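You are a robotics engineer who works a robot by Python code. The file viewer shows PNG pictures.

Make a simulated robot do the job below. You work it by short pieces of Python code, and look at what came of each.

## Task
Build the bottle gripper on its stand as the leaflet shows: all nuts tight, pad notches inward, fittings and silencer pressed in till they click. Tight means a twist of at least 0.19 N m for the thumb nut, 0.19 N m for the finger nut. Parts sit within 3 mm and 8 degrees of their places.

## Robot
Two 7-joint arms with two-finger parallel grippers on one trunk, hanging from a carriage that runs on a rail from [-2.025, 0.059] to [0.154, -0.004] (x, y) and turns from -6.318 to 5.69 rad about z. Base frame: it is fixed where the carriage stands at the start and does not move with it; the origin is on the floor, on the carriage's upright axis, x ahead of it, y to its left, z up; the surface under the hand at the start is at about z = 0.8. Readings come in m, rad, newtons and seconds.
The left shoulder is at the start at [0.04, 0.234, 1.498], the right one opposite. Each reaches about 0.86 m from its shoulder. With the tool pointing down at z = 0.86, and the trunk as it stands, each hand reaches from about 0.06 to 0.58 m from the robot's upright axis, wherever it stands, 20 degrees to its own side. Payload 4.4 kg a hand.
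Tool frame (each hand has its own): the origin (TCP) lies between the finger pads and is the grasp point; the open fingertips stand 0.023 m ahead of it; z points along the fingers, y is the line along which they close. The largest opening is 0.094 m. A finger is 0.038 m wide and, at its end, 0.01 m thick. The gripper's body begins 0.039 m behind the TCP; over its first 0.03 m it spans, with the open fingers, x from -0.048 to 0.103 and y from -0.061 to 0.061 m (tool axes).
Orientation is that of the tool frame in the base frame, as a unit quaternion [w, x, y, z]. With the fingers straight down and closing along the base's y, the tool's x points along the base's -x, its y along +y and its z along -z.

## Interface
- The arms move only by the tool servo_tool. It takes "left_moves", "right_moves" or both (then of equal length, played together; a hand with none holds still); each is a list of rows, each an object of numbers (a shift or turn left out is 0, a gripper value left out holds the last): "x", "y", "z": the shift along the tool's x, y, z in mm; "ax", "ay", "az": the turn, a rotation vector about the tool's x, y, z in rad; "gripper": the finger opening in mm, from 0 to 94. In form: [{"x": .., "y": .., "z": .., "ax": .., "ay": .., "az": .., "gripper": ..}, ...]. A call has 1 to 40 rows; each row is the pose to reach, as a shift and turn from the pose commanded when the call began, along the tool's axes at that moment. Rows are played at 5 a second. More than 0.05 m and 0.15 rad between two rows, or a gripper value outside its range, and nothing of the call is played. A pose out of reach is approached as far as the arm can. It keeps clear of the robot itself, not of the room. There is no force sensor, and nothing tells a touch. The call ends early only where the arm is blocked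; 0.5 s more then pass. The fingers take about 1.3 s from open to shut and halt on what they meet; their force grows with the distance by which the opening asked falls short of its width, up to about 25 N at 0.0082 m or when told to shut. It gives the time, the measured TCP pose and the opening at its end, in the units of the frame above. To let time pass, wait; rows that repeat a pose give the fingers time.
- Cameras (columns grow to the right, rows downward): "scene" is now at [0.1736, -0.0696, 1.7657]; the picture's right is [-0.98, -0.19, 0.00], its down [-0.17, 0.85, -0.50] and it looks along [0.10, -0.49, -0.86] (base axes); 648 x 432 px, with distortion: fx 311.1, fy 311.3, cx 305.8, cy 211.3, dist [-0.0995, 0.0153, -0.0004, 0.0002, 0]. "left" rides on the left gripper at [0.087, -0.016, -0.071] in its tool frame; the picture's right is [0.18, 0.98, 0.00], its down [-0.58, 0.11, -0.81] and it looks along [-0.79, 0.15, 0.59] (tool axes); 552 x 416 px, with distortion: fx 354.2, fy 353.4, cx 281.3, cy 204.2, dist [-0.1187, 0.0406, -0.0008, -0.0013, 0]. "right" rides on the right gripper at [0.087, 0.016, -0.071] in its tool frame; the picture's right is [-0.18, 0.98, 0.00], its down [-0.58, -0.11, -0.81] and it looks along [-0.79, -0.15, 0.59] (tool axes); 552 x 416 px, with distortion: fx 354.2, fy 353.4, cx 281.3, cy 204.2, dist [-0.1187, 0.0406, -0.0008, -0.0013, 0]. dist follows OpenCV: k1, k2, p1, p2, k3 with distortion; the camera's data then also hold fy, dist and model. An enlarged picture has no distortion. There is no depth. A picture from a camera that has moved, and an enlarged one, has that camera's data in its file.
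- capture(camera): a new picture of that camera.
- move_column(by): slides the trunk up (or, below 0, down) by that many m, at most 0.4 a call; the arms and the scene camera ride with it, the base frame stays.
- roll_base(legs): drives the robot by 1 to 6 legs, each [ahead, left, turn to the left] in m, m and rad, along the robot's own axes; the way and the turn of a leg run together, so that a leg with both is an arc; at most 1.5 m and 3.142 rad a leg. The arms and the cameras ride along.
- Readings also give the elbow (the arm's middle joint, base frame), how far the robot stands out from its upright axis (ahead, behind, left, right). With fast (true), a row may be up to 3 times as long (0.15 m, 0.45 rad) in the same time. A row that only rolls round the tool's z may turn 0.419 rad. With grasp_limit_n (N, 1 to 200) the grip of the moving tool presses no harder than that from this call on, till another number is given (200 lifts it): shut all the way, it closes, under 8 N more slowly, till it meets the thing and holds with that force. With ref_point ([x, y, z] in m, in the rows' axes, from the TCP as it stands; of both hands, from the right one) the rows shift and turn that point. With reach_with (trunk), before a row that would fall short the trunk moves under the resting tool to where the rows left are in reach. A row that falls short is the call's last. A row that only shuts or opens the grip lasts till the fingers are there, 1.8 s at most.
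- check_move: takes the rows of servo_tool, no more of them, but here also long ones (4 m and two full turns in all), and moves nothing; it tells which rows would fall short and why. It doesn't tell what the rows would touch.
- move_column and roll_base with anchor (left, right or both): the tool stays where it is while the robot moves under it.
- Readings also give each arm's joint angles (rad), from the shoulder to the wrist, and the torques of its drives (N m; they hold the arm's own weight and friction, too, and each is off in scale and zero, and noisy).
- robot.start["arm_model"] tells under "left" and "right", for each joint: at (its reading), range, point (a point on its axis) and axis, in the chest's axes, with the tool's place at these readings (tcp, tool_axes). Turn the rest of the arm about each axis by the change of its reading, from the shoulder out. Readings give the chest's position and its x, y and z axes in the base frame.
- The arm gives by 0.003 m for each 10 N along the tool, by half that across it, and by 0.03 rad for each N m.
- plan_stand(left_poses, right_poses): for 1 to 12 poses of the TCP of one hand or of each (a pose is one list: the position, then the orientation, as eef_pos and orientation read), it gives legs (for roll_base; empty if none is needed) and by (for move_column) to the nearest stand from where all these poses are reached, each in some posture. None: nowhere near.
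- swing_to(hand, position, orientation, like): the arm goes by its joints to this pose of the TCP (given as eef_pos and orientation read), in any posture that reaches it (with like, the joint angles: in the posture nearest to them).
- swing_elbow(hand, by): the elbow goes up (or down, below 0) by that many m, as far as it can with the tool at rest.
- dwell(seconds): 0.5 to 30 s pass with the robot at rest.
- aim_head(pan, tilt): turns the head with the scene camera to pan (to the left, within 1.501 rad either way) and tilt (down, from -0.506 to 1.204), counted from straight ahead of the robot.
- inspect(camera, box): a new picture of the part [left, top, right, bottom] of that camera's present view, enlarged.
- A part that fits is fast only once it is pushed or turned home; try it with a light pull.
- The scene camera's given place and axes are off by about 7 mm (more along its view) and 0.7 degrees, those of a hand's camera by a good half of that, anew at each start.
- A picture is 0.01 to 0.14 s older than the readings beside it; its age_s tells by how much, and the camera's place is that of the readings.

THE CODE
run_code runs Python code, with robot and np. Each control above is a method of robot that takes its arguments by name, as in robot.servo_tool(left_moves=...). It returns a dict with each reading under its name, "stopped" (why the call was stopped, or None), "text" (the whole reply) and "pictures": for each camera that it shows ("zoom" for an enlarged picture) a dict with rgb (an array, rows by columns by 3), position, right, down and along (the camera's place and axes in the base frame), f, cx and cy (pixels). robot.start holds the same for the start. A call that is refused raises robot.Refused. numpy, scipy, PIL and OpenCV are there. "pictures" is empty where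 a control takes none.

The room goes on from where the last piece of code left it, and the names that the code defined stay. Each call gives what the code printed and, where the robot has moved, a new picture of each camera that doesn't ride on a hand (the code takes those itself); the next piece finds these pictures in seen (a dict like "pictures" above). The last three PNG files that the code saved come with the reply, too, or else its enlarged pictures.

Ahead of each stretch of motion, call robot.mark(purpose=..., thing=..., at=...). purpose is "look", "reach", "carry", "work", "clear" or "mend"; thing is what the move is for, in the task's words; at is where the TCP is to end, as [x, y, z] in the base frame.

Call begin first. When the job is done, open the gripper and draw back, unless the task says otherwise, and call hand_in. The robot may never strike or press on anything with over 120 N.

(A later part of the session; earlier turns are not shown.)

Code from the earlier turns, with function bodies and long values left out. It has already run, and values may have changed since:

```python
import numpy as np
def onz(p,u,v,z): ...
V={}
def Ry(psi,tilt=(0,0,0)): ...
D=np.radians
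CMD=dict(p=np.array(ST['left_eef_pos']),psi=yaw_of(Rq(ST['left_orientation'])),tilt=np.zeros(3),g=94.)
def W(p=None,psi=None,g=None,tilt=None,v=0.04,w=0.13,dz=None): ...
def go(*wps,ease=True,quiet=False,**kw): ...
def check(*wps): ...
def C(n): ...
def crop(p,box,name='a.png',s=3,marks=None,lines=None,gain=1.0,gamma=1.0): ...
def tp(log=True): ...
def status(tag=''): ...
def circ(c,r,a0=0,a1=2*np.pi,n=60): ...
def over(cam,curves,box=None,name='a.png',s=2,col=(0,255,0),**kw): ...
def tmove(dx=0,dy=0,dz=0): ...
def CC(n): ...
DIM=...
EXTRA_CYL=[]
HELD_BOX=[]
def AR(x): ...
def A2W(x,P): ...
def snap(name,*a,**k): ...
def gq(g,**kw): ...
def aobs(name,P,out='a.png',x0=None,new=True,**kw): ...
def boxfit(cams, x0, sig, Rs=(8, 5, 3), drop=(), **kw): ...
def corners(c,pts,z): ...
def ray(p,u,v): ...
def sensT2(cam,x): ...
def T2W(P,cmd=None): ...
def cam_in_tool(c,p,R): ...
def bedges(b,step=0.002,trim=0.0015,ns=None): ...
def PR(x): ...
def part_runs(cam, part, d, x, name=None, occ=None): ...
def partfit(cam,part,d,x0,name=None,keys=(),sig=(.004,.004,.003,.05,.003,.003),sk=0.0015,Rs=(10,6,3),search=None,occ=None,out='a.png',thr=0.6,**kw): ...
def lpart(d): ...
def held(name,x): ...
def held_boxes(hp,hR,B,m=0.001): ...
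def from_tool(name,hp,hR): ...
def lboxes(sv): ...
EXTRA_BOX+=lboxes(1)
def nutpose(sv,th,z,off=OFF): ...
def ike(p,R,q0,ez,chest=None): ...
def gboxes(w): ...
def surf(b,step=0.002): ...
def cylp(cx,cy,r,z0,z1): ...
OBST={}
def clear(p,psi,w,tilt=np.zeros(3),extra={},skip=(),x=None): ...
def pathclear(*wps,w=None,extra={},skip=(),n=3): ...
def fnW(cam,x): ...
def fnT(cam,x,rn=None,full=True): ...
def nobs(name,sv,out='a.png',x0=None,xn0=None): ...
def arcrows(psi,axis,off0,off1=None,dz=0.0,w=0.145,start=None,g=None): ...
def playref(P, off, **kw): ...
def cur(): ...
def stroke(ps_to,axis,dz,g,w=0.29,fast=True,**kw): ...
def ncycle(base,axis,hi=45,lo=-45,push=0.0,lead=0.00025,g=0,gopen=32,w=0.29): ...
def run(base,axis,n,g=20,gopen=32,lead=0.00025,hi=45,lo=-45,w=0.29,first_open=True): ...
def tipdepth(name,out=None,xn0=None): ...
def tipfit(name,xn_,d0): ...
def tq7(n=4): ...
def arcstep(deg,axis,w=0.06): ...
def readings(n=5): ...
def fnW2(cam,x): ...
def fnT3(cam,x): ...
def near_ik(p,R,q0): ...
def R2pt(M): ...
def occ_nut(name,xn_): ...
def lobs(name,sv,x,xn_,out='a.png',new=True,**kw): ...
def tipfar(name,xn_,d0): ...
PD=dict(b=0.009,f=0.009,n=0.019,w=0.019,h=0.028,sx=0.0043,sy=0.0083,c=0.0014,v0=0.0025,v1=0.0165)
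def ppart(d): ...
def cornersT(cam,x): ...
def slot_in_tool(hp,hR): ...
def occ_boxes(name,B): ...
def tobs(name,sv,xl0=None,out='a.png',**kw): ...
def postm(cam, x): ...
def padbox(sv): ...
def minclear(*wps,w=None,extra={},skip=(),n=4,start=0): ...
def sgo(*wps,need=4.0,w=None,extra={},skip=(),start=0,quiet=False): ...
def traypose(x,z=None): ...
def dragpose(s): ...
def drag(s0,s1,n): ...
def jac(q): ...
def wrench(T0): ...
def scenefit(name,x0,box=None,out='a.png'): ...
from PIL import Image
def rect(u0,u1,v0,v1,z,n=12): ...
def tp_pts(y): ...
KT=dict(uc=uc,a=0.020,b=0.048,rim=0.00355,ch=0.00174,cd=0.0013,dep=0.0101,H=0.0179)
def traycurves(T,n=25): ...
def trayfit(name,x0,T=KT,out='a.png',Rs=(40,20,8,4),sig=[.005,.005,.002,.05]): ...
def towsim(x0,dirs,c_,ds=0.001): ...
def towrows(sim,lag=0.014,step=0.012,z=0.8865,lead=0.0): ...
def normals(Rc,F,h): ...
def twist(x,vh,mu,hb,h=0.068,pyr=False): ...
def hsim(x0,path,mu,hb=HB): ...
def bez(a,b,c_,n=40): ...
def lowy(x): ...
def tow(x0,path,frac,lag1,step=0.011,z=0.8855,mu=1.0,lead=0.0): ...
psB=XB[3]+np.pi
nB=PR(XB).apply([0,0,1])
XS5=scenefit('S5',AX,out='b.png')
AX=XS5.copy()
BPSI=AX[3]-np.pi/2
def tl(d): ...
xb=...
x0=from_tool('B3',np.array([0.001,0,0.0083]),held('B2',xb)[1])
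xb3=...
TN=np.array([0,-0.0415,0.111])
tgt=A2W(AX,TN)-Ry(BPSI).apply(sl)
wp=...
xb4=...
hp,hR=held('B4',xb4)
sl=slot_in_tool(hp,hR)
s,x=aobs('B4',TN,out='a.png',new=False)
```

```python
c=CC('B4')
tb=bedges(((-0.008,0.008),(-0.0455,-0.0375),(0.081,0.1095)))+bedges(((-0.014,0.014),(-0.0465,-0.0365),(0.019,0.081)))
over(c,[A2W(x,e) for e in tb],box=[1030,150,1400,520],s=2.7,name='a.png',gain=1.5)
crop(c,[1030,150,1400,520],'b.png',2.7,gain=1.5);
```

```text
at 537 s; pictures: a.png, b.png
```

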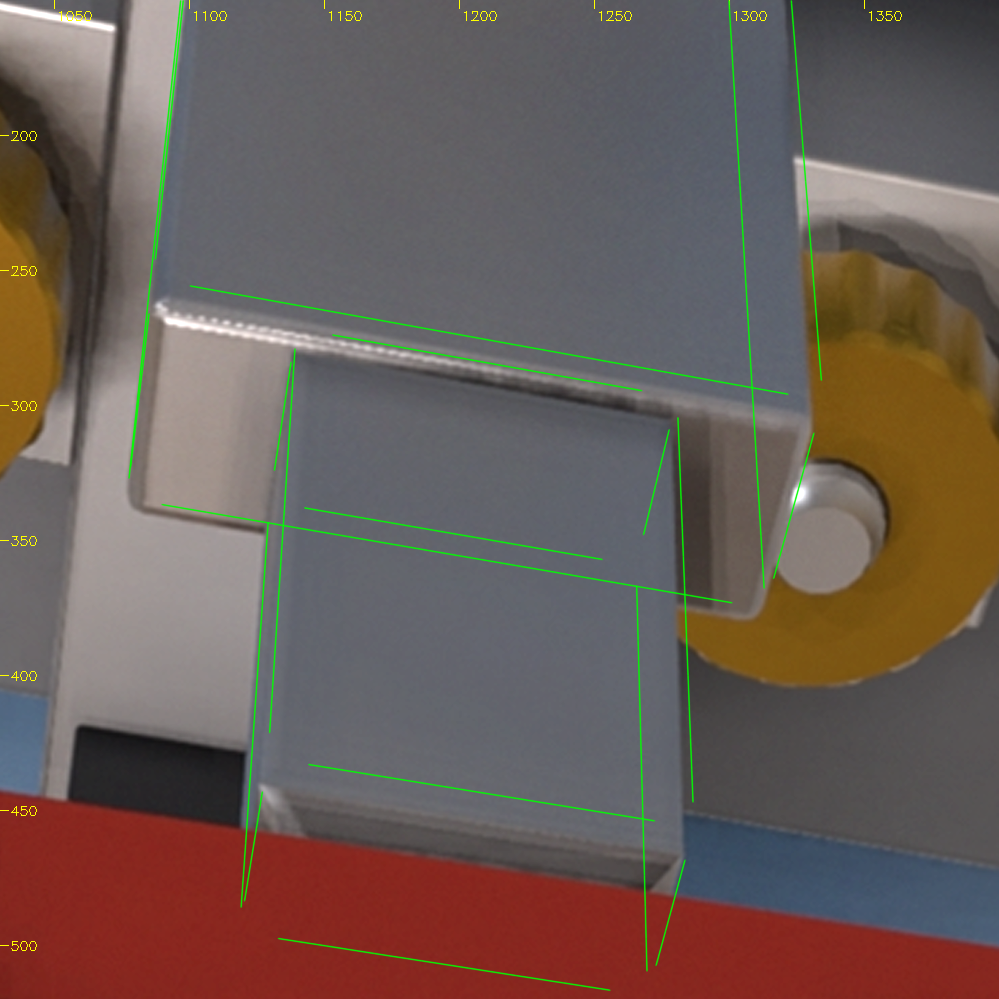

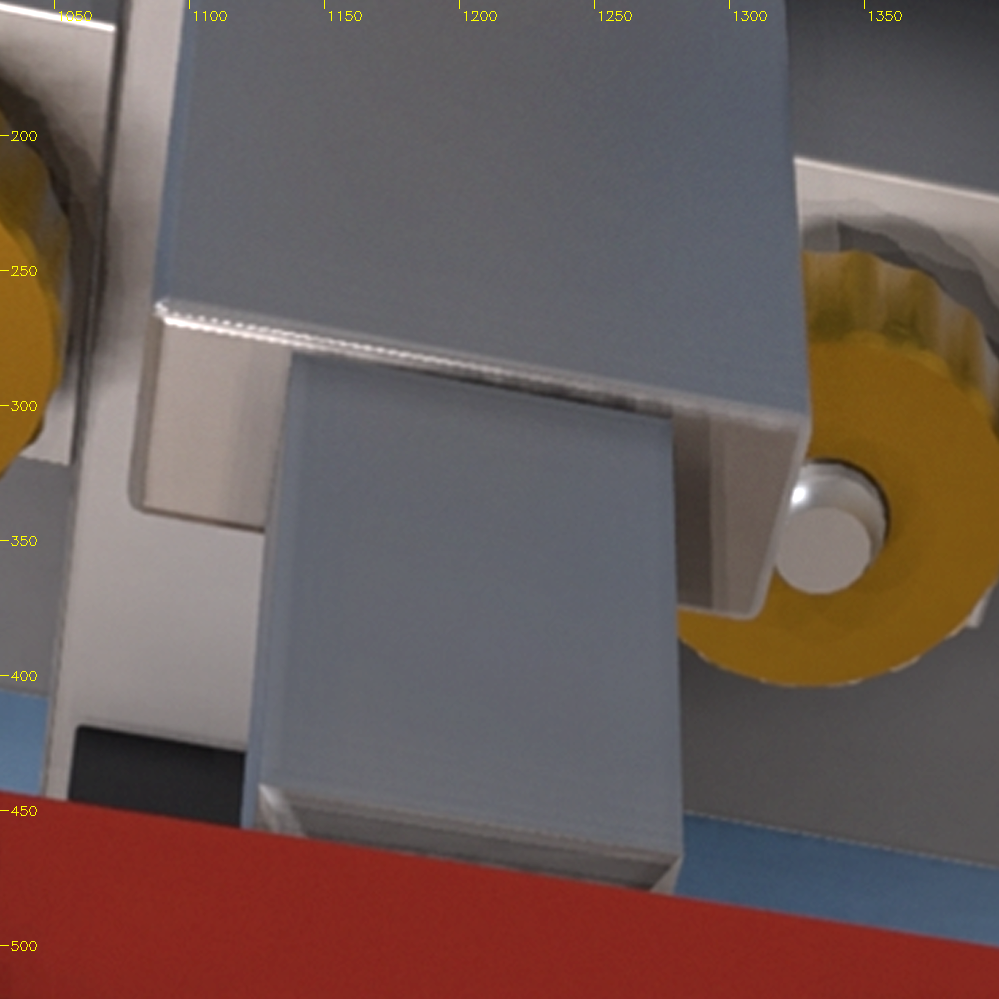

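```python
go(W(tmove(-0.0005,-0.0014,0.008),v=0.005))
s,x=aobs('B5',TN,out='b.png',x0=x)
c=CC('B5')
over(c,[A2W(x,e) for e in tb],box=[1000,180,1450,560],s=2.4,name='a.png',gain=1.5);
```

```text
t=537.9 pos=[ 0.6939 -0.3495  1.0445] err_mm=[-0.37  1.51  0.51] psi=69.5 dpsi=0.07 tilt=[-0.0001  0.0061] w=0.0378
   q=[-0.848, 0.972, 0.738, 1.936, 1.147, -1.527, -0.22] tau=[0.84, 17.63, 9.93, 3.88, 0.04, 0.02, -0.08] stop=None
B5 (1271, 2402, 3)
fit [ 0.6803 -0.3892  0.8949  2.7808 -0.0051  0.0027] sd [0.03 0.04 0.06 0.4  0.69 0.49] {'inl': 263, 'n': 374, 'med': 0.7306810480374555}
B5 target in tool [ 1.44  0.46 38.38] asm yaw - tool yaw -0.15 z lag mm -1.1
at 538 s; pictures: scene, b.png, a.png
```

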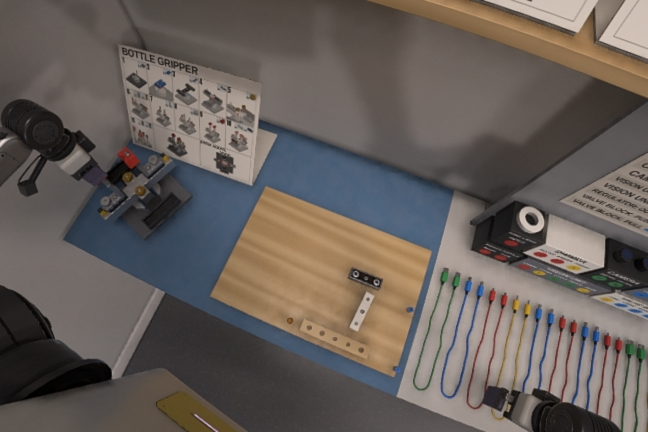

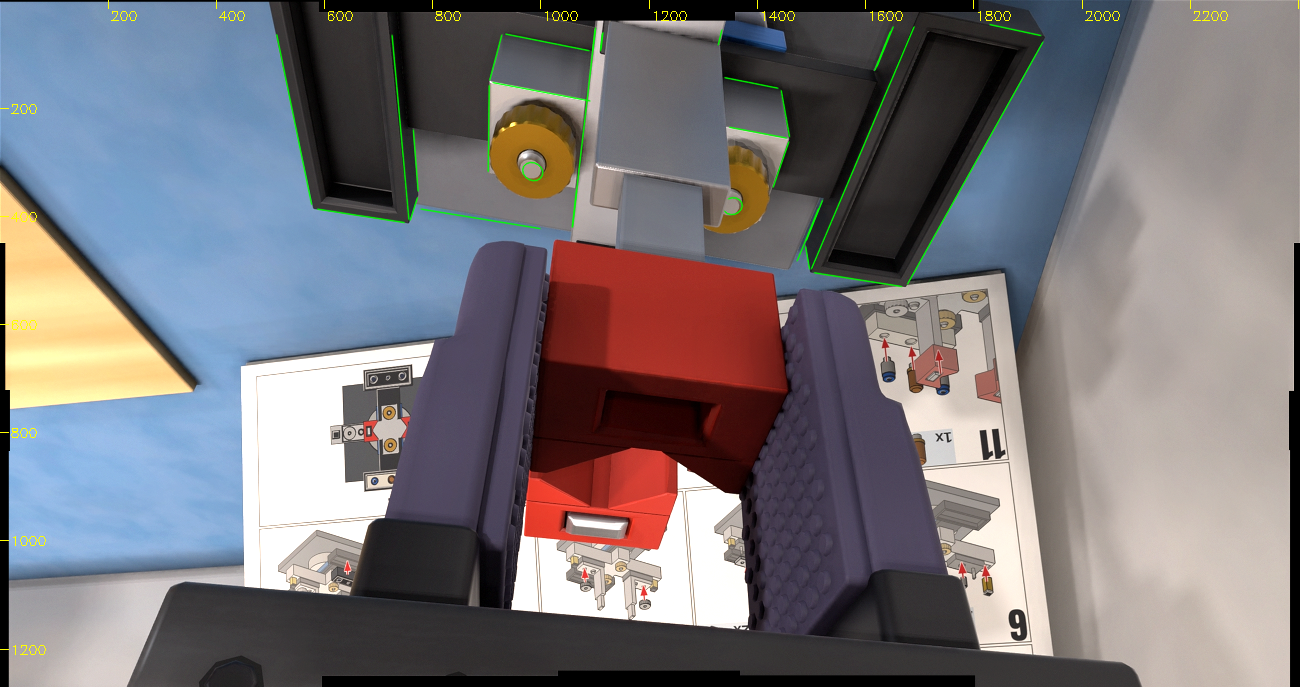

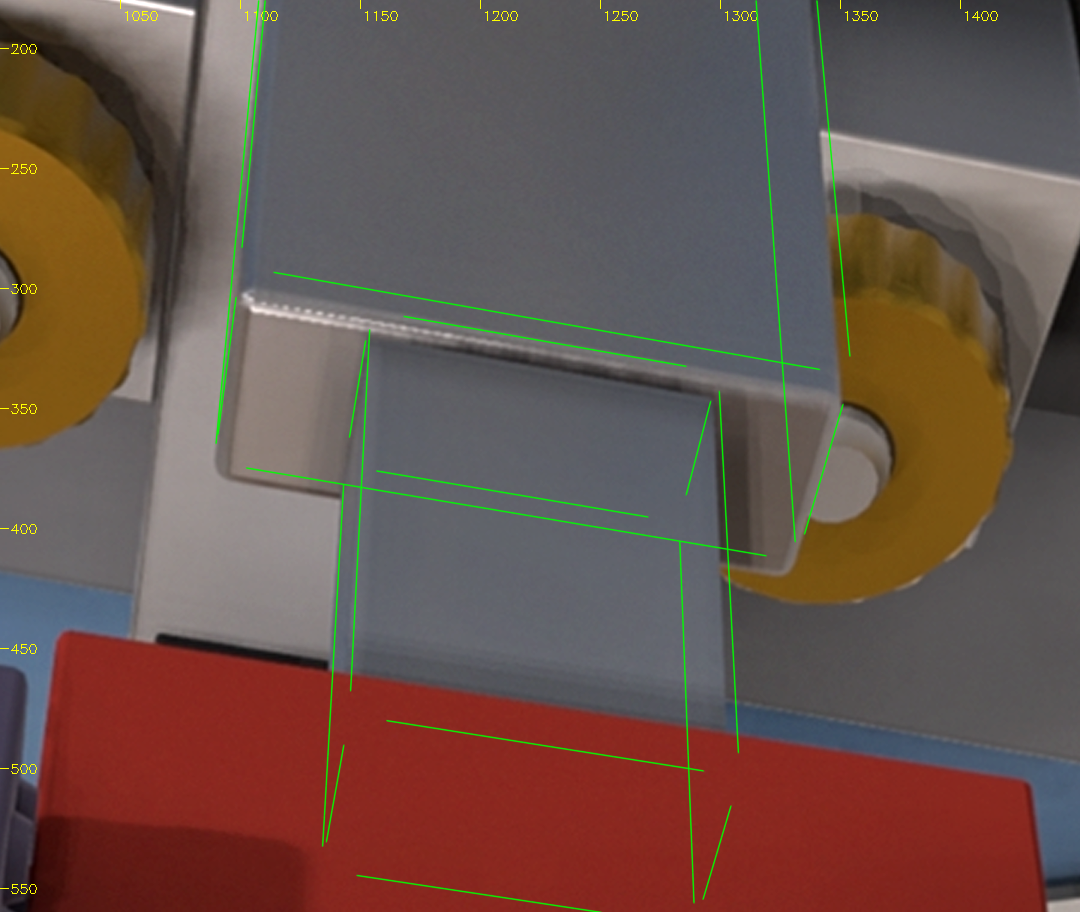

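```python
robot.mark(purpose='work',thing='pad',at=(CMD['p']-[0,0,0.034]).tolist())
z5=CMD['p'][2]
go(W(tmove(0,0.0001,0.012),v=0.004))
e=tp()[0][2]-CMD['p'][2]; print('lag',e)
if e<0.002:
    go(W(tmove(0,0,0.021),v=0.006))
    s,x=aobs('B6',TN,out='b.png',x0=x)
    crop('B6',[900,380,1550,980],'a.png',1.7,gain=1.5)
```

```text
t=539.1 pos=[ 0.6936 -0.3515  1.0323] err_mm=[-0.71 -0.4   0.32] psi=69.5 dpsi=0.19 tilt=[-0.0004  0.0051] w=0.0378
   q=[-0.836, 0.97, 0.702, 1.916, 1.133, -1.501, -0.223] tau=[1.12, 16.89, 10.26, 3.9, 0.07, -0.01, -0.05] stop=None
lag 0.00032311202717405507
 t=540.3 pos=[ 0.6953 -0.3507  1.0121] err_mm=[0.95 0.32 1.1 ] psi=69.5 dpsi=0.15 tilt=[-0.0016  0.0034] w=0.0378
   q=[-0.812, 0.967, 0.637, 1.883, 1.108, -1.456, -0.229] tau=[1.25, 17.96, 8.51, 3.04, 0.04, 0.19, -0.05] stop=None
B6 (1271, 2402, 3)
fit [ 0.6802 -0.3881  0.8941  2.781  -0.0072  0.0027] sd [0.02 0.03 0.05 0.3  0.68 0.37] {'inl': 295, 'n': 366, 'med': 0.6627410560136954}
B6 target in tool [ 2.67 -0.13  6.26] asm yaw - tool yaw -0.14 z lag mm -0.3
at 540 s; pictures: scene, b.png, a.png
```

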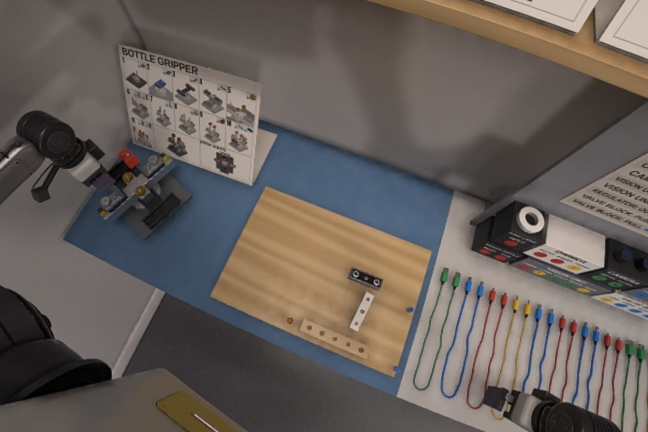

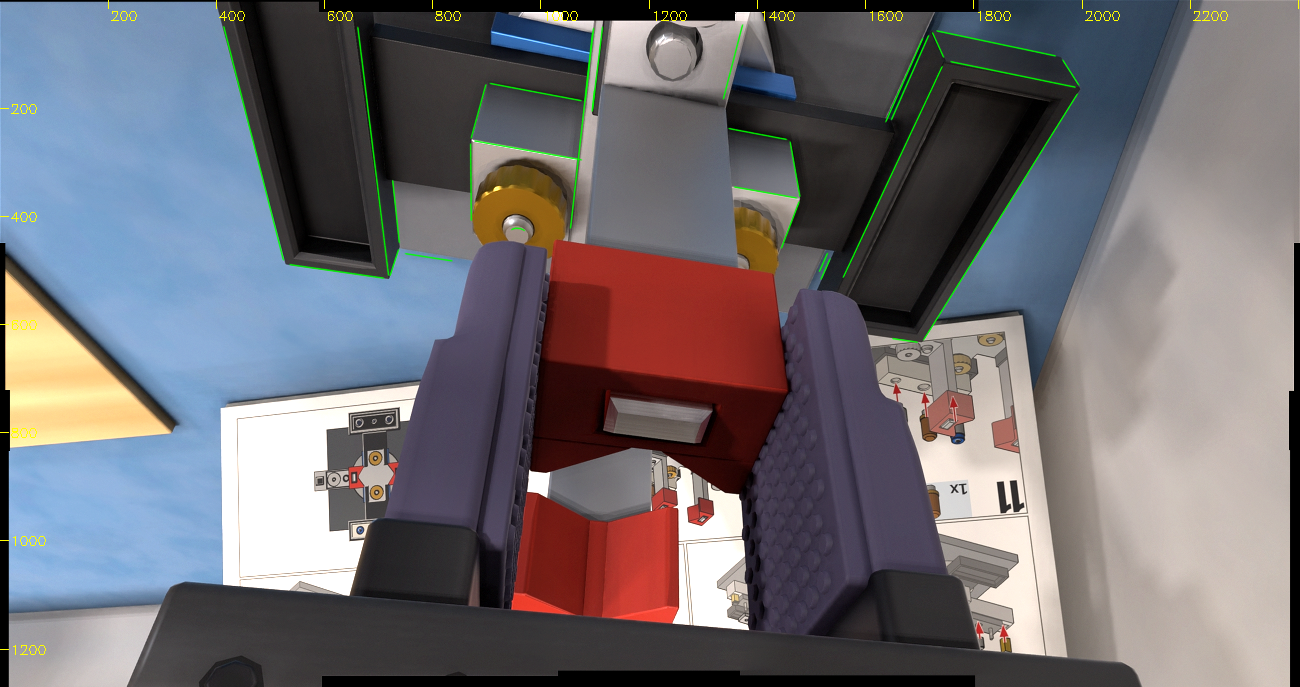

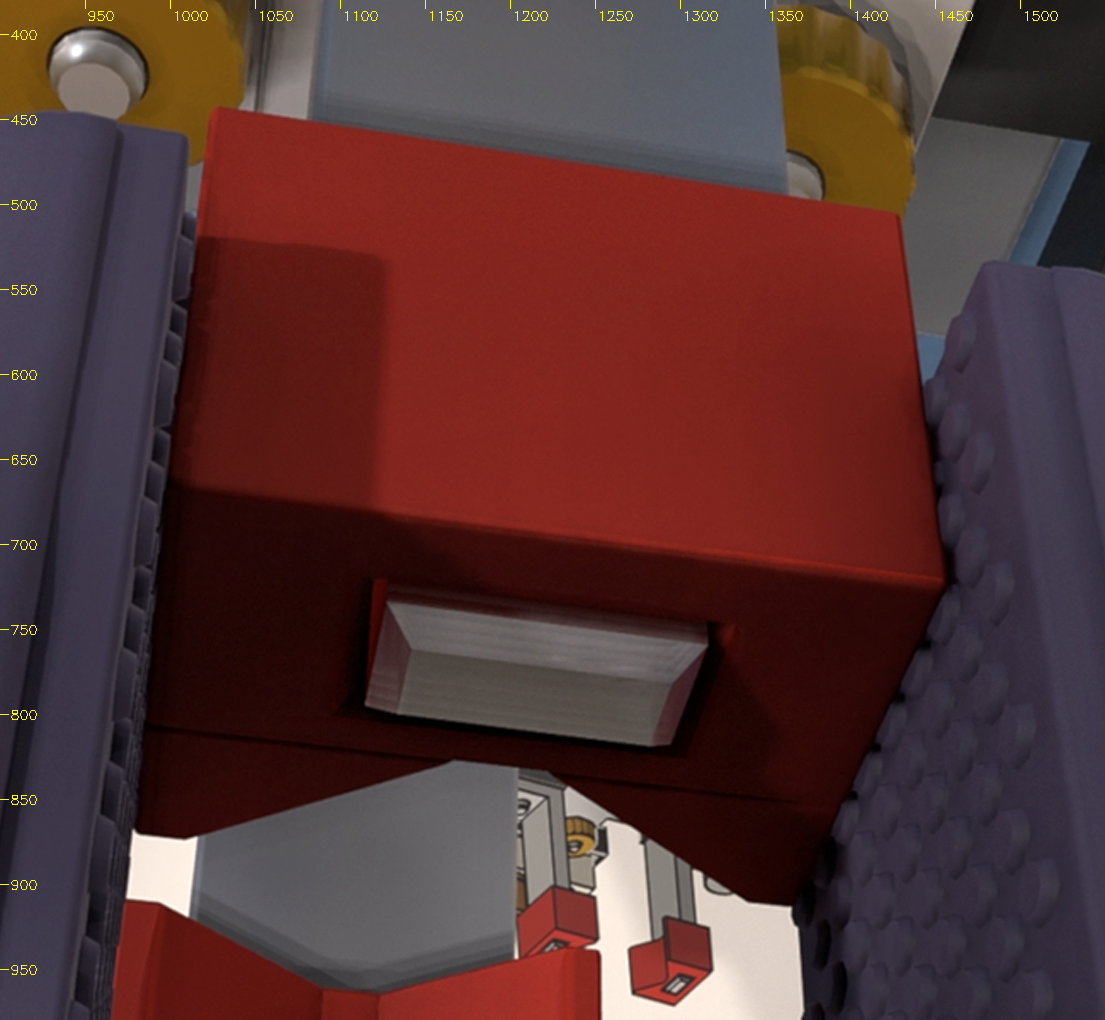

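```python
go(W(tmove(0,0,0.004),v=0.002))
snap('B7',save=None)
a=crop('B7',[1050,660,1400,900],None,3,gain=1.8)
for n in ['W4','W5','W6']: print(n,V[n]['tcp'] if 'tcp' in V[n] else None, V[n]['w'])
b=crop('W6',[1050,660,1400,900],None,3,gain=1.8)
Image.fromarray(np.vstack([a,b])).save('a.png')
```

```text
t=540.9 pos=[ 0.6953 -0.3509  1.0121] err_mm=[0.96 0.17 5.04] psi=69.5 dpsi=0.14 tilt=[-0.0023  0.0014] w=0.0378
   q=[-0.81, 0.967, 0.635, 1.885, 1.105, -1.456, -0.227] tau=[-0.89, 14.89, 5.64, 1.02, -0.29, 0.54, -0.11] stop=None
B7 (1271, 2402, 3)
W4 [ 0.6804 -0.4208  1.0401] 0.0377
W5 [ 0.6796 -0.4209  1.0317] 0.0377
W6 [ 0.6813 -0.4214  1.0088] 0.0377
at 541 s; pictures: scene, a.png
```

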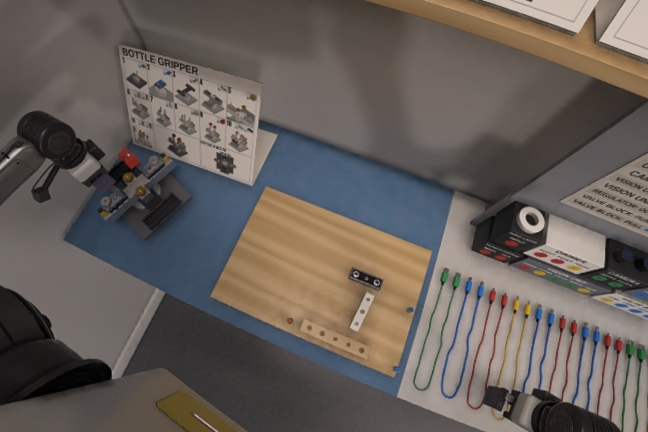

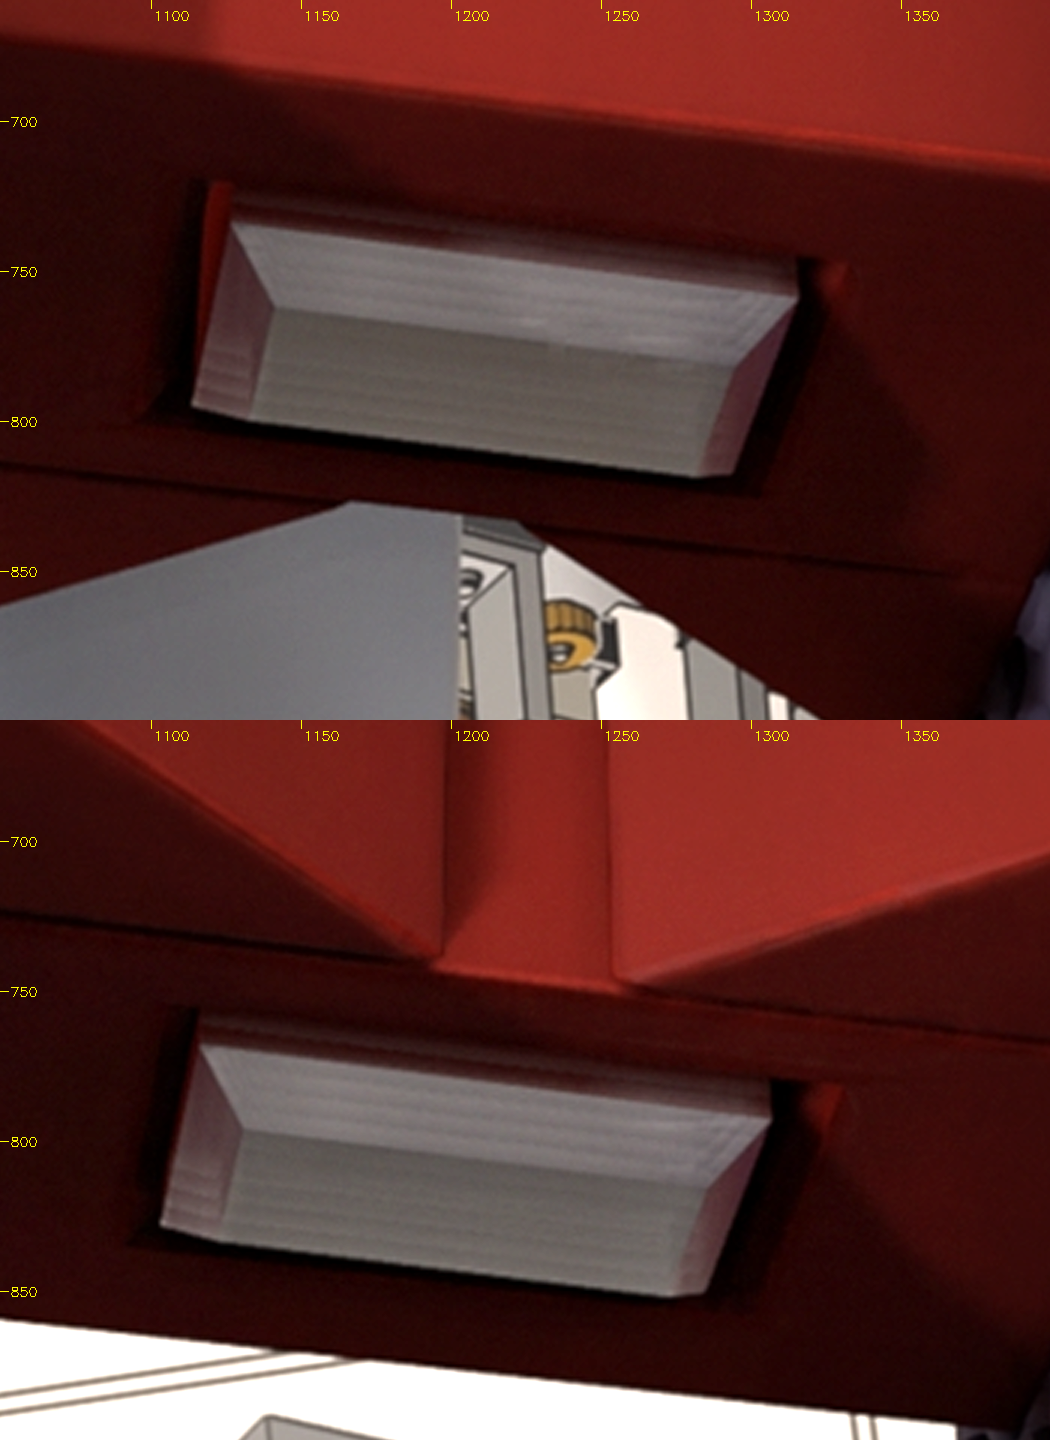

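```python
c=C('SL')
Pm=corners(c,[(693,224),(741,251),(641,470),(591,443)],0.838)
Pk=corners(c,[(607,73),(795,150),(775,211),(587,132)],0.833)
print([onz(c,u,v,0.838).round(4) for u,v in [(703,271),(668,345),(632,421)]])
xm=boxfit(c,np.r_[Pm.mean(0),np.arctan2(*(Pm[2]-Pm[1])[1::-1]),0.048,0.011,0.03],sig=[.003,.003,.0003,.05,.002,.002,.0003],Rs=(5,3,2),name='a.png')
xk=boxfit(c,np.r_[Pk.mean(0),np.arctan2(*(Pk[0]-Pk[1])[1::-1]),0.042,0.014,0.025],sig=[.003,.003,.0003,.05,.002,.002,.0003],Rs=(5,3,2),name='b.png')
z=robot.inspect(camera='scene',box=[120,90,270,190])['pictures']['zoom']
z1=robot.inspect(camera='scene',box=[205,110,265,180])['pictures']['zoom']
Image.fromarray(z1['rgb']).resize((z1['rgb'].shape[1]*2,z1['rgb'].shape[0]*2),Image.LANCZOS).save('c.png')
```

```text
centre [ 0.0171 -0.3088  0.838 ] sides [21.7 95.2 21.6 96. ] dirs [171.4  82.1  -6.4 -97.8]
centre [ 0.0315 -0.3907  0.833 ] sides [83.7 27.1 83.  26.7] dirs [178.3  88.1  -2.  -90.5]
[array([ 0.0121, -0.3413,  0.838 ]), array([ 0.0169, -0.3088,  0.838 ]), array([ 0.0217, -0.2762,  0.838 ])]
fit [ 0.0167 -0.3089  0.838   1.4307  0.0477  0.0108  0.03  ] sd [0.08 0.07 0.1  2.5  0.07 0.07 0.1 ] {'inl': 108, 'n': 126, 'med': 0.5886491976828605}
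fit [ 0.0316 -0.3906  0.833  -0.0328  0.042   0.0138  0.025 ] sd [0.06 0.08 0.1  3.4  0.06 0.08 0.1 ] {'inl': 109, 'n': 126, 'med': 0.18989827738464657}
at 541 s; pictures: a.png, b.png, c.png
```

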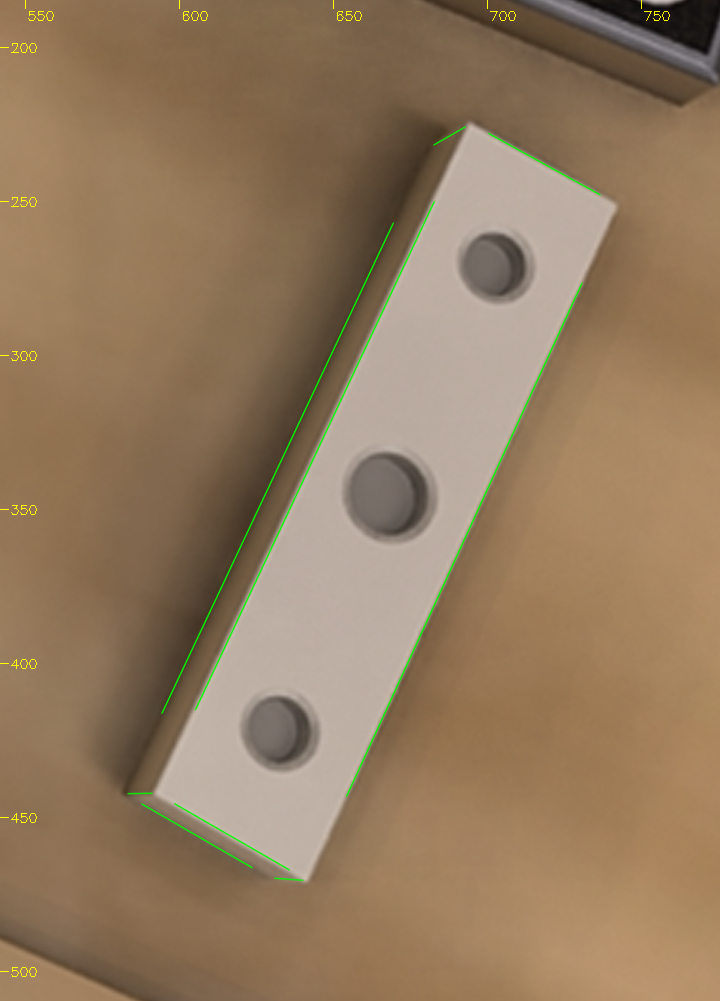

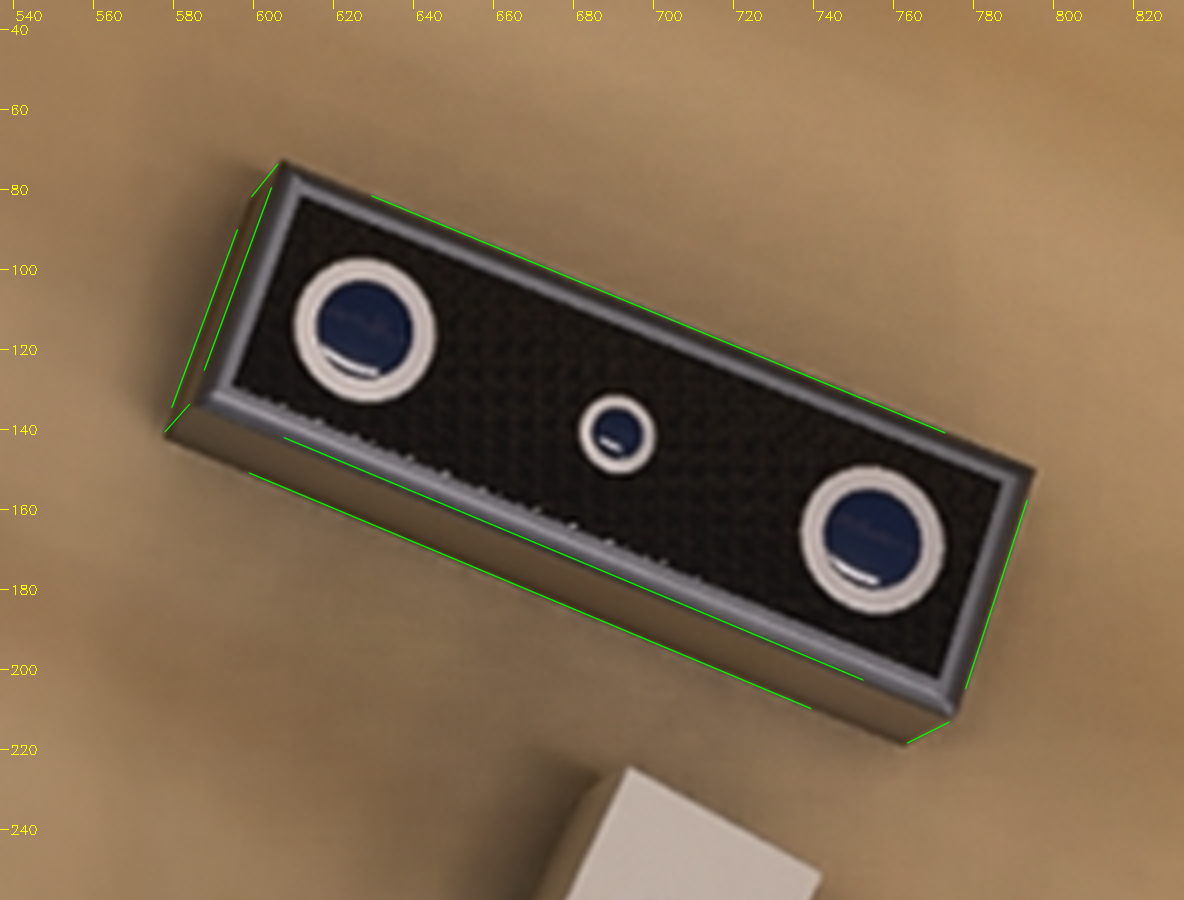

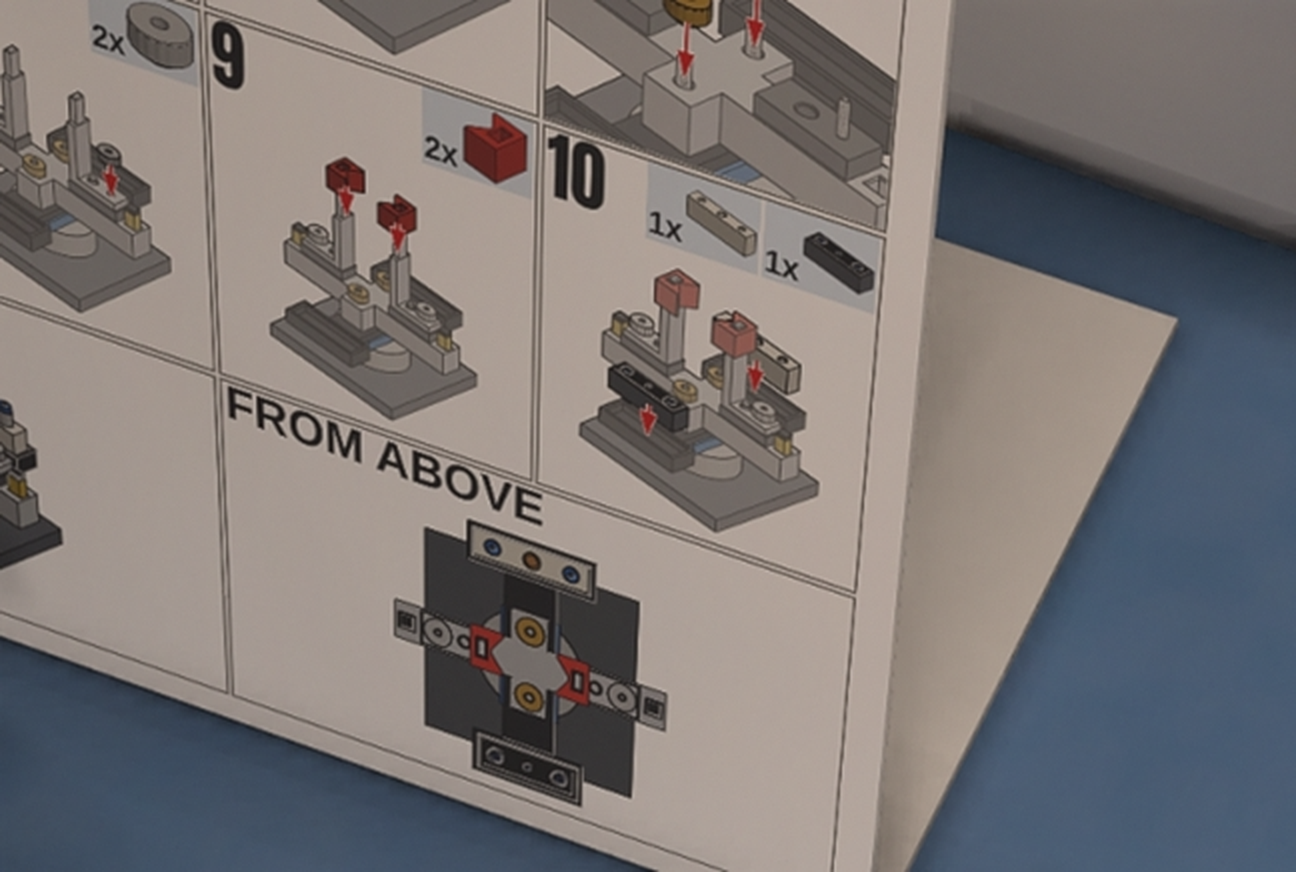

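```python
OBST['pad-1']=surf(padbox(-1)); EXTRA_BOX.append(padbox(-1)); HELD_BOX[:]=[]
AX=np.r_[0.6805,-0.3887,0.8938,2.7815,0,0]; BPSI=AX[3]-np.pi/2
XM=np.array([0.0169,-0.3088,0.838,D(81.8),0,0]); XK=np.array([0.0316,-0.3906,0.833,D(-1.9),0,0])
robot.mark(purpose='clear',thing='pad',at=np.r_[CMD['p'][:2],1.06].tolist())
go(W(np.r_[CMD['p'][:2],1.0115],v=0.004),quiet=True)
gq(52); status()
gM=XM[:3]+[0,0,0.007]
wp=(W(np.r_[CMD['p'][:2],1.056],v=0.025),W([0.60,-0.36,1.062],v=0.04),W([0.54,-0.37,1.05],v=0.045,g=38),W([0.25,-0.36,0.935],D(78),v=0.045),W(gM+[0.02,0,0.06],XM[3],v=0.045),W(gM+[0,0,0.04],v=0.025))
print(minclear(*wp)); print(minclear(*wp,start=2)); check(*wp)
```

```text
 t=542.3 pos=[ 0.6957 -0.3509  1.0111] err_mm=[ 1.34  0.16 -0.45] psi=69.5 dpsi=0.22 tilt=[-0.0008  0.0034] w=0.0514
   q=[-0.81, 0.969, 0.634, 1.881, 1.107, -1.454, -0.229] tau=[1.09, 17.21, 9.95, 3.75, 0.07, 0.0, -0.07] stop=None
((np.float64(6.7), 'tip+1', 'pad-1'), 0, [0.694, -0.351, 1.015])
((np.float64(24.7), 'tip+1', 'pad-1'), 2, [0.687, -0.352, 1.051])
20 every row is in reach
at 542 s; pictures: scene
```

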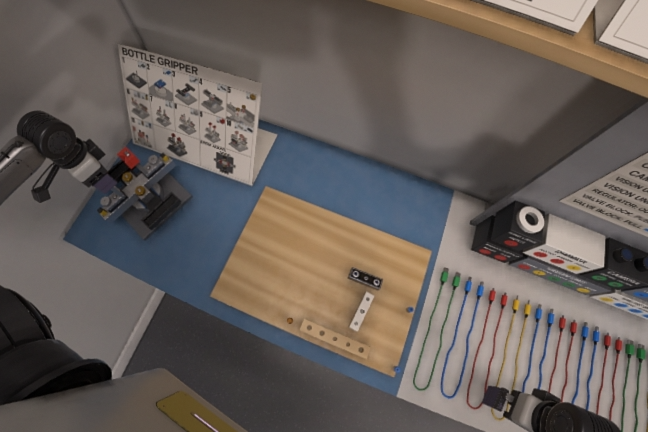

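```python
sgo(W(np.r_[CMD['p'][:2],1.05],v=0.02),need=5,quiet=True)
robot.mark(purpose='reach',thing='manifold',at=gM.tolist())
sgo(W([0.62,-0.36,1.06],v=0.04),*wp[2:],need=15)
snap('M1',save=None)
def mpart(d):
    b=((-d['l'],d['l']),(-d['w'],d['w']),(-d['h'],0)); cs=bedges(b,step=0.003)
    for k,r in ((-1,d['r1']),(0,d['r0']),(1,d['r1'])): cs.append(circ([k*d['p'],0,0],r,n=24))
    return cs,[b],[]
MD=dict(l=0.048,w=0.011,h=0.03,p=0.033,r1=0.0053,r0=0.0063)
xm,_=partfit(CC('M1'),mpart,MD,XM,name='M1',sig=(.004,.004,.004,.05,.005,.005),Rs=(14,8,4,3),search=((-.005,.005),(-.005,.005),(-.003,.003)),out='a.png',gain=1.1)
print(xm,held('M1',xm)[0],np.degrees(xm[3]))
scenefit('S6',AX,out='b.png')
```

```text
least clearance ((np.float64(6.7), 'tip+1', 'pad-1'), 0, [0.694, -0.351, 1.016])
least clearance ((np.float64(24.5), 'tip+1', 'pad-1'), 0, [0.689, -0.352, 1.051])
 t=547.3 pos=[ 0.0162 -0.312   0.8861] err_mm=[-0.71 -3.17  1.13] psi=81.8 dpsi=0.30 tilt=[-0.0026  0.006 ] w=0.0375
   q=[0.204, -0.042, -0.932, 1.602, 0.143, -1.751, 1.009] tau=[12.05, -9.76, 2.06, 9.72, 0.14, 0.08, -0.13] stop=None
M1 (1271, 2402, 3)
fit [ 0.0164 -0.3065  0.8359  1.4251 -0.0015 -0.0013] sd [0.01 0.07 0.1  0.47 1.13 0.9 ] {'inl': 142, 'n': 172, 'med': 0.19138754047849788}
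[ 0.0164 -0.3065  0.836   1.4251 -0.0015 -0.0013] [ 0.0022 -0.0008  0.049 ] 81.65124521468275
S6 (922, 996, 3)
fit [ 0.6814 -0.3886  2.7824] sd [0.03 0.03 0.43] {'inl': 849, 'n': 988, 'med': 0.47835286211496836}
stand [ 0.6814 -0.3886] 159.4
at 547 s; pictures: scene, a.png, b.png
```

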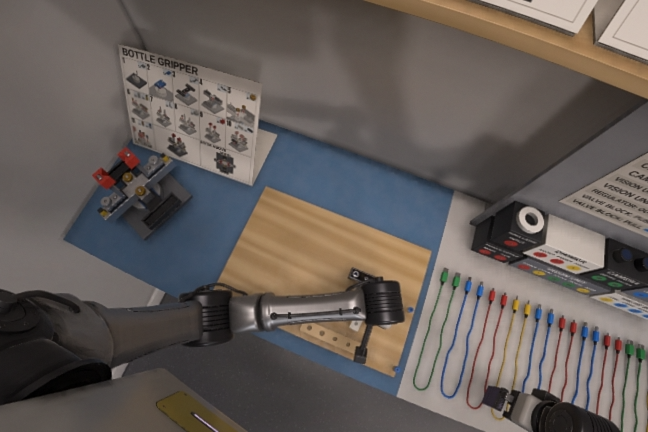

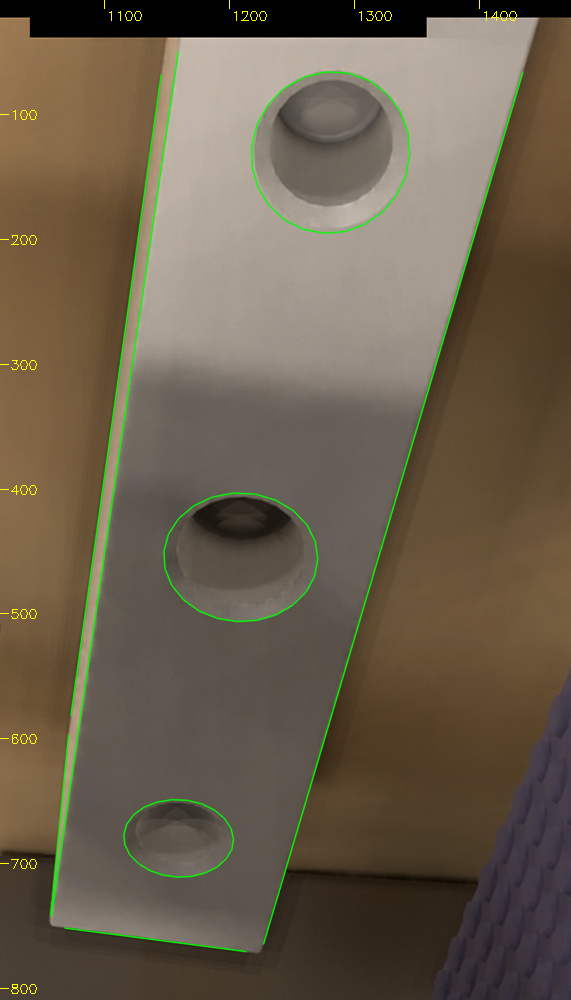

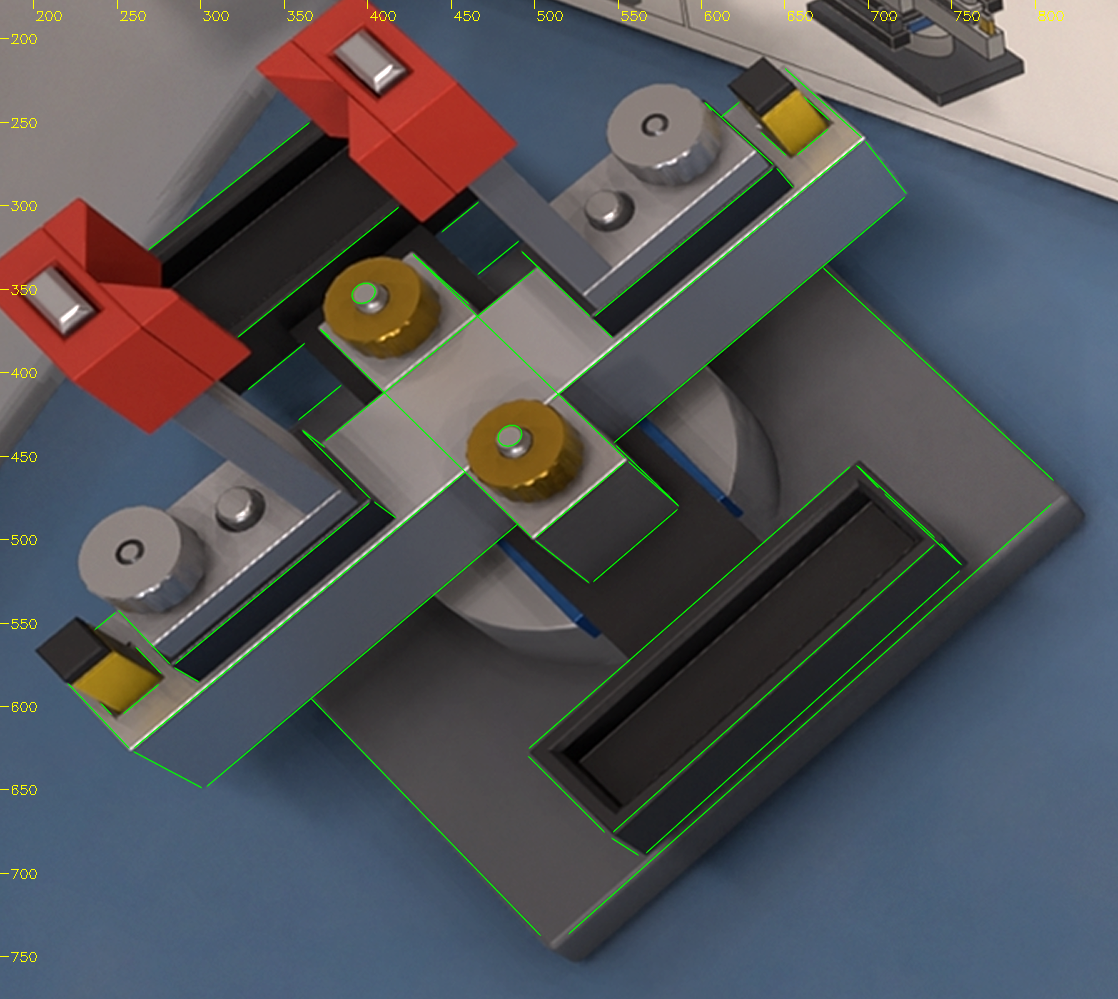

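```python
go(W(tmove(0.002,-0.0008,0.042),psi=xm[3],v=0.016))
gq(0); status()
snap('M2',save=None)
xm2,MD=partfit(CC('M2'),mpart,MD,from_tool('M2',np.array([0,0,0.007]),held('M1',xm)[1]),name='M2',keys=('h',),sig=(.004,.002,.004,.02,.02,.02),Rs=(14,8,4,3),search=((-.003,.003),(-.003,.003),(-.003,.003)),out='a.png',gain=1.2)
hp,hR=held('M2',xm2); print(hp,np.degrees(hR.as_euler('zyx')))
```

```text
t=548.6 pos=[ 0.0171 -0.3096  0.8451] err_mm=[ 0.66 -2.89  2.05] psi=81.7 dpsi=0.44 tilt=[-0.0016  0.005 ] w=0.0375
   q=[0.19, -0.045, -0.937, 1.487, 0.127, -1.63, 0.998] tau=[13.13, -10.49, 2.0, 8.93, 0.11, 0.1, -0.1] stop=None
 t=549.5 pos=[ 0.0169 -0.3096  0.8451] err_mm=[ 0.55 -2.92  2.09] psi=81.7 dpsi=0.44 tilt=[-0.0021  0.0051] w=0.0219
   q=[0.19, -0.045, -0.937, 1.487, 0.127, -1.63, 0.998] tau=[12.59, -10.15, 1.73, 9.28, 0.05, -0.01, -0.06] stop=None
M2 (1271, 2402, 3)
fit [ 0.0162 -0.3071  0.8354  1.4222 -0.01   -0.0012  0.0303] sd [0.02 0.05 0.05 0.55 0.96 0.98 0.14] {'inl': 99, 'n': 145, 'med': 0.4275053029297382}
{'h': 30.29}
[-0.0004 -0.0001  0.0076] [ -0.1667   0.5558 179.8511]
at 550 s; pictures: scene, a.png
```

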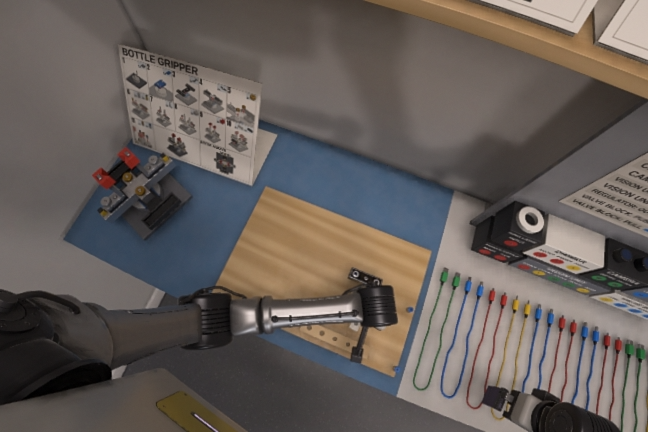

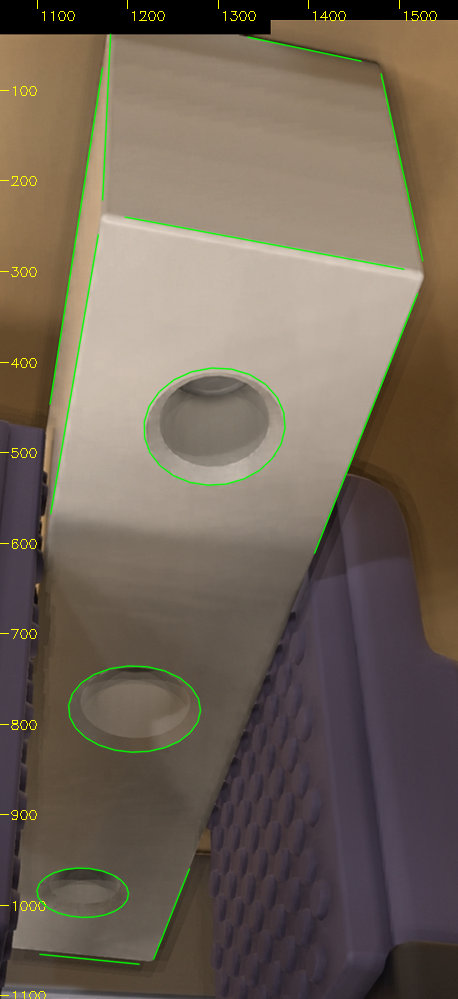

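```python
MT=dict(KT,uc=0.0927,a=0.017,b=0.054)
HELD_BOX[:]=held_boxes(hp,hR,mpart(MD)[1])
bot=hp+hR.apply([0,0,-0.030])
TM=np.array([MT['uc'],DIM['hv'],DIM['tz1']])
tgt=A2W(AX,TM)-Ry(BPSI).apply(bot)
robot.mark(purpose='carry',thing='manifold',at=(tgt-[0,0,0.010]).tolist())
wp=(W(dz=0.035,v=0.02),W([0.10,-0.32,0.915],v=0.04),W([0.50,-0.35,0.94],BPSI,v=0.045),W(tgt+[-0.015,0,0.025],v=0.035),W(tgt+[0,0,0.012],v=0.015))
check(*wp)
sgo(*wp,need=8,w=0.022,extra={'held':HELD_BOX[0]})
snap('M3',save=None)
xm3,MD=partfit(CC('M3'),mpart,MD,from_tool('M3',hp,hR),name='M3',keys=('h',),sig=(.002,.002,.002,.02,.02,.02),Rs=(8,4,3),out='b.png',gain=1.2)
hp,hR=held('M3',xm3); print(hp,np.degrees(hR.as_euler('zyx'))); bot=hp+hR.apply([0,0,-0.030]); print('bottom',bot*1000)
s,x=aobs('M3',TM,out='a.png',new=False)
```

```text
18 every row is in reach
least clearance ((np.float64(10.1), 'held', 'mtray'), 17, [0.594, -0.355, 0.923])
 t=553.4 pos=[ 0.5941 -0.356   0.924 ] err_mm=[-0.21 -1.31  0.71] psi=69.4 dpsi=0.27 tilt=[0.0018 0.0054] w=0.0219
   q=[-0.609, 1.274, -0.091, 1.916, 1.035, -1.021, 0.257] tau=[5.9, 20.21, 8.42, 3.95, 0.0, -0.02, -0.02] stop=None
M3 (1271, 2402, 3)
fit [ 0.594  -0.3554  0.9153  1.2042 -0.0126  0.0091  0.0311] sd [0.02 0.07 0.07 0.54 1.19 1.21 0.17] {'inl': 99, 'n': 141, 'med': 0.6897317337535565}
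{'h': 31.07}
[-0.0007  0.      0.0079] [  -0.3754    0.8589 -179.7642]
bottom [-1.1843 -0.1144 37.9375]
fit [ 0.6802 -0.3877  0.8948  2.7783 -0.0013 -0.0015] sd [0.03 0.06 0.05 0.61 0.6  0.6 ] {'inl': 158, 'n': 272, 'med': 0.5348690125454313}
M3 target in tool [ 0.47 -0.65 48.7 ] asm yaw - tool yaw -0.18 z lag mm -1.0
at 553 s; pictures: scene, b.png, a.png
```

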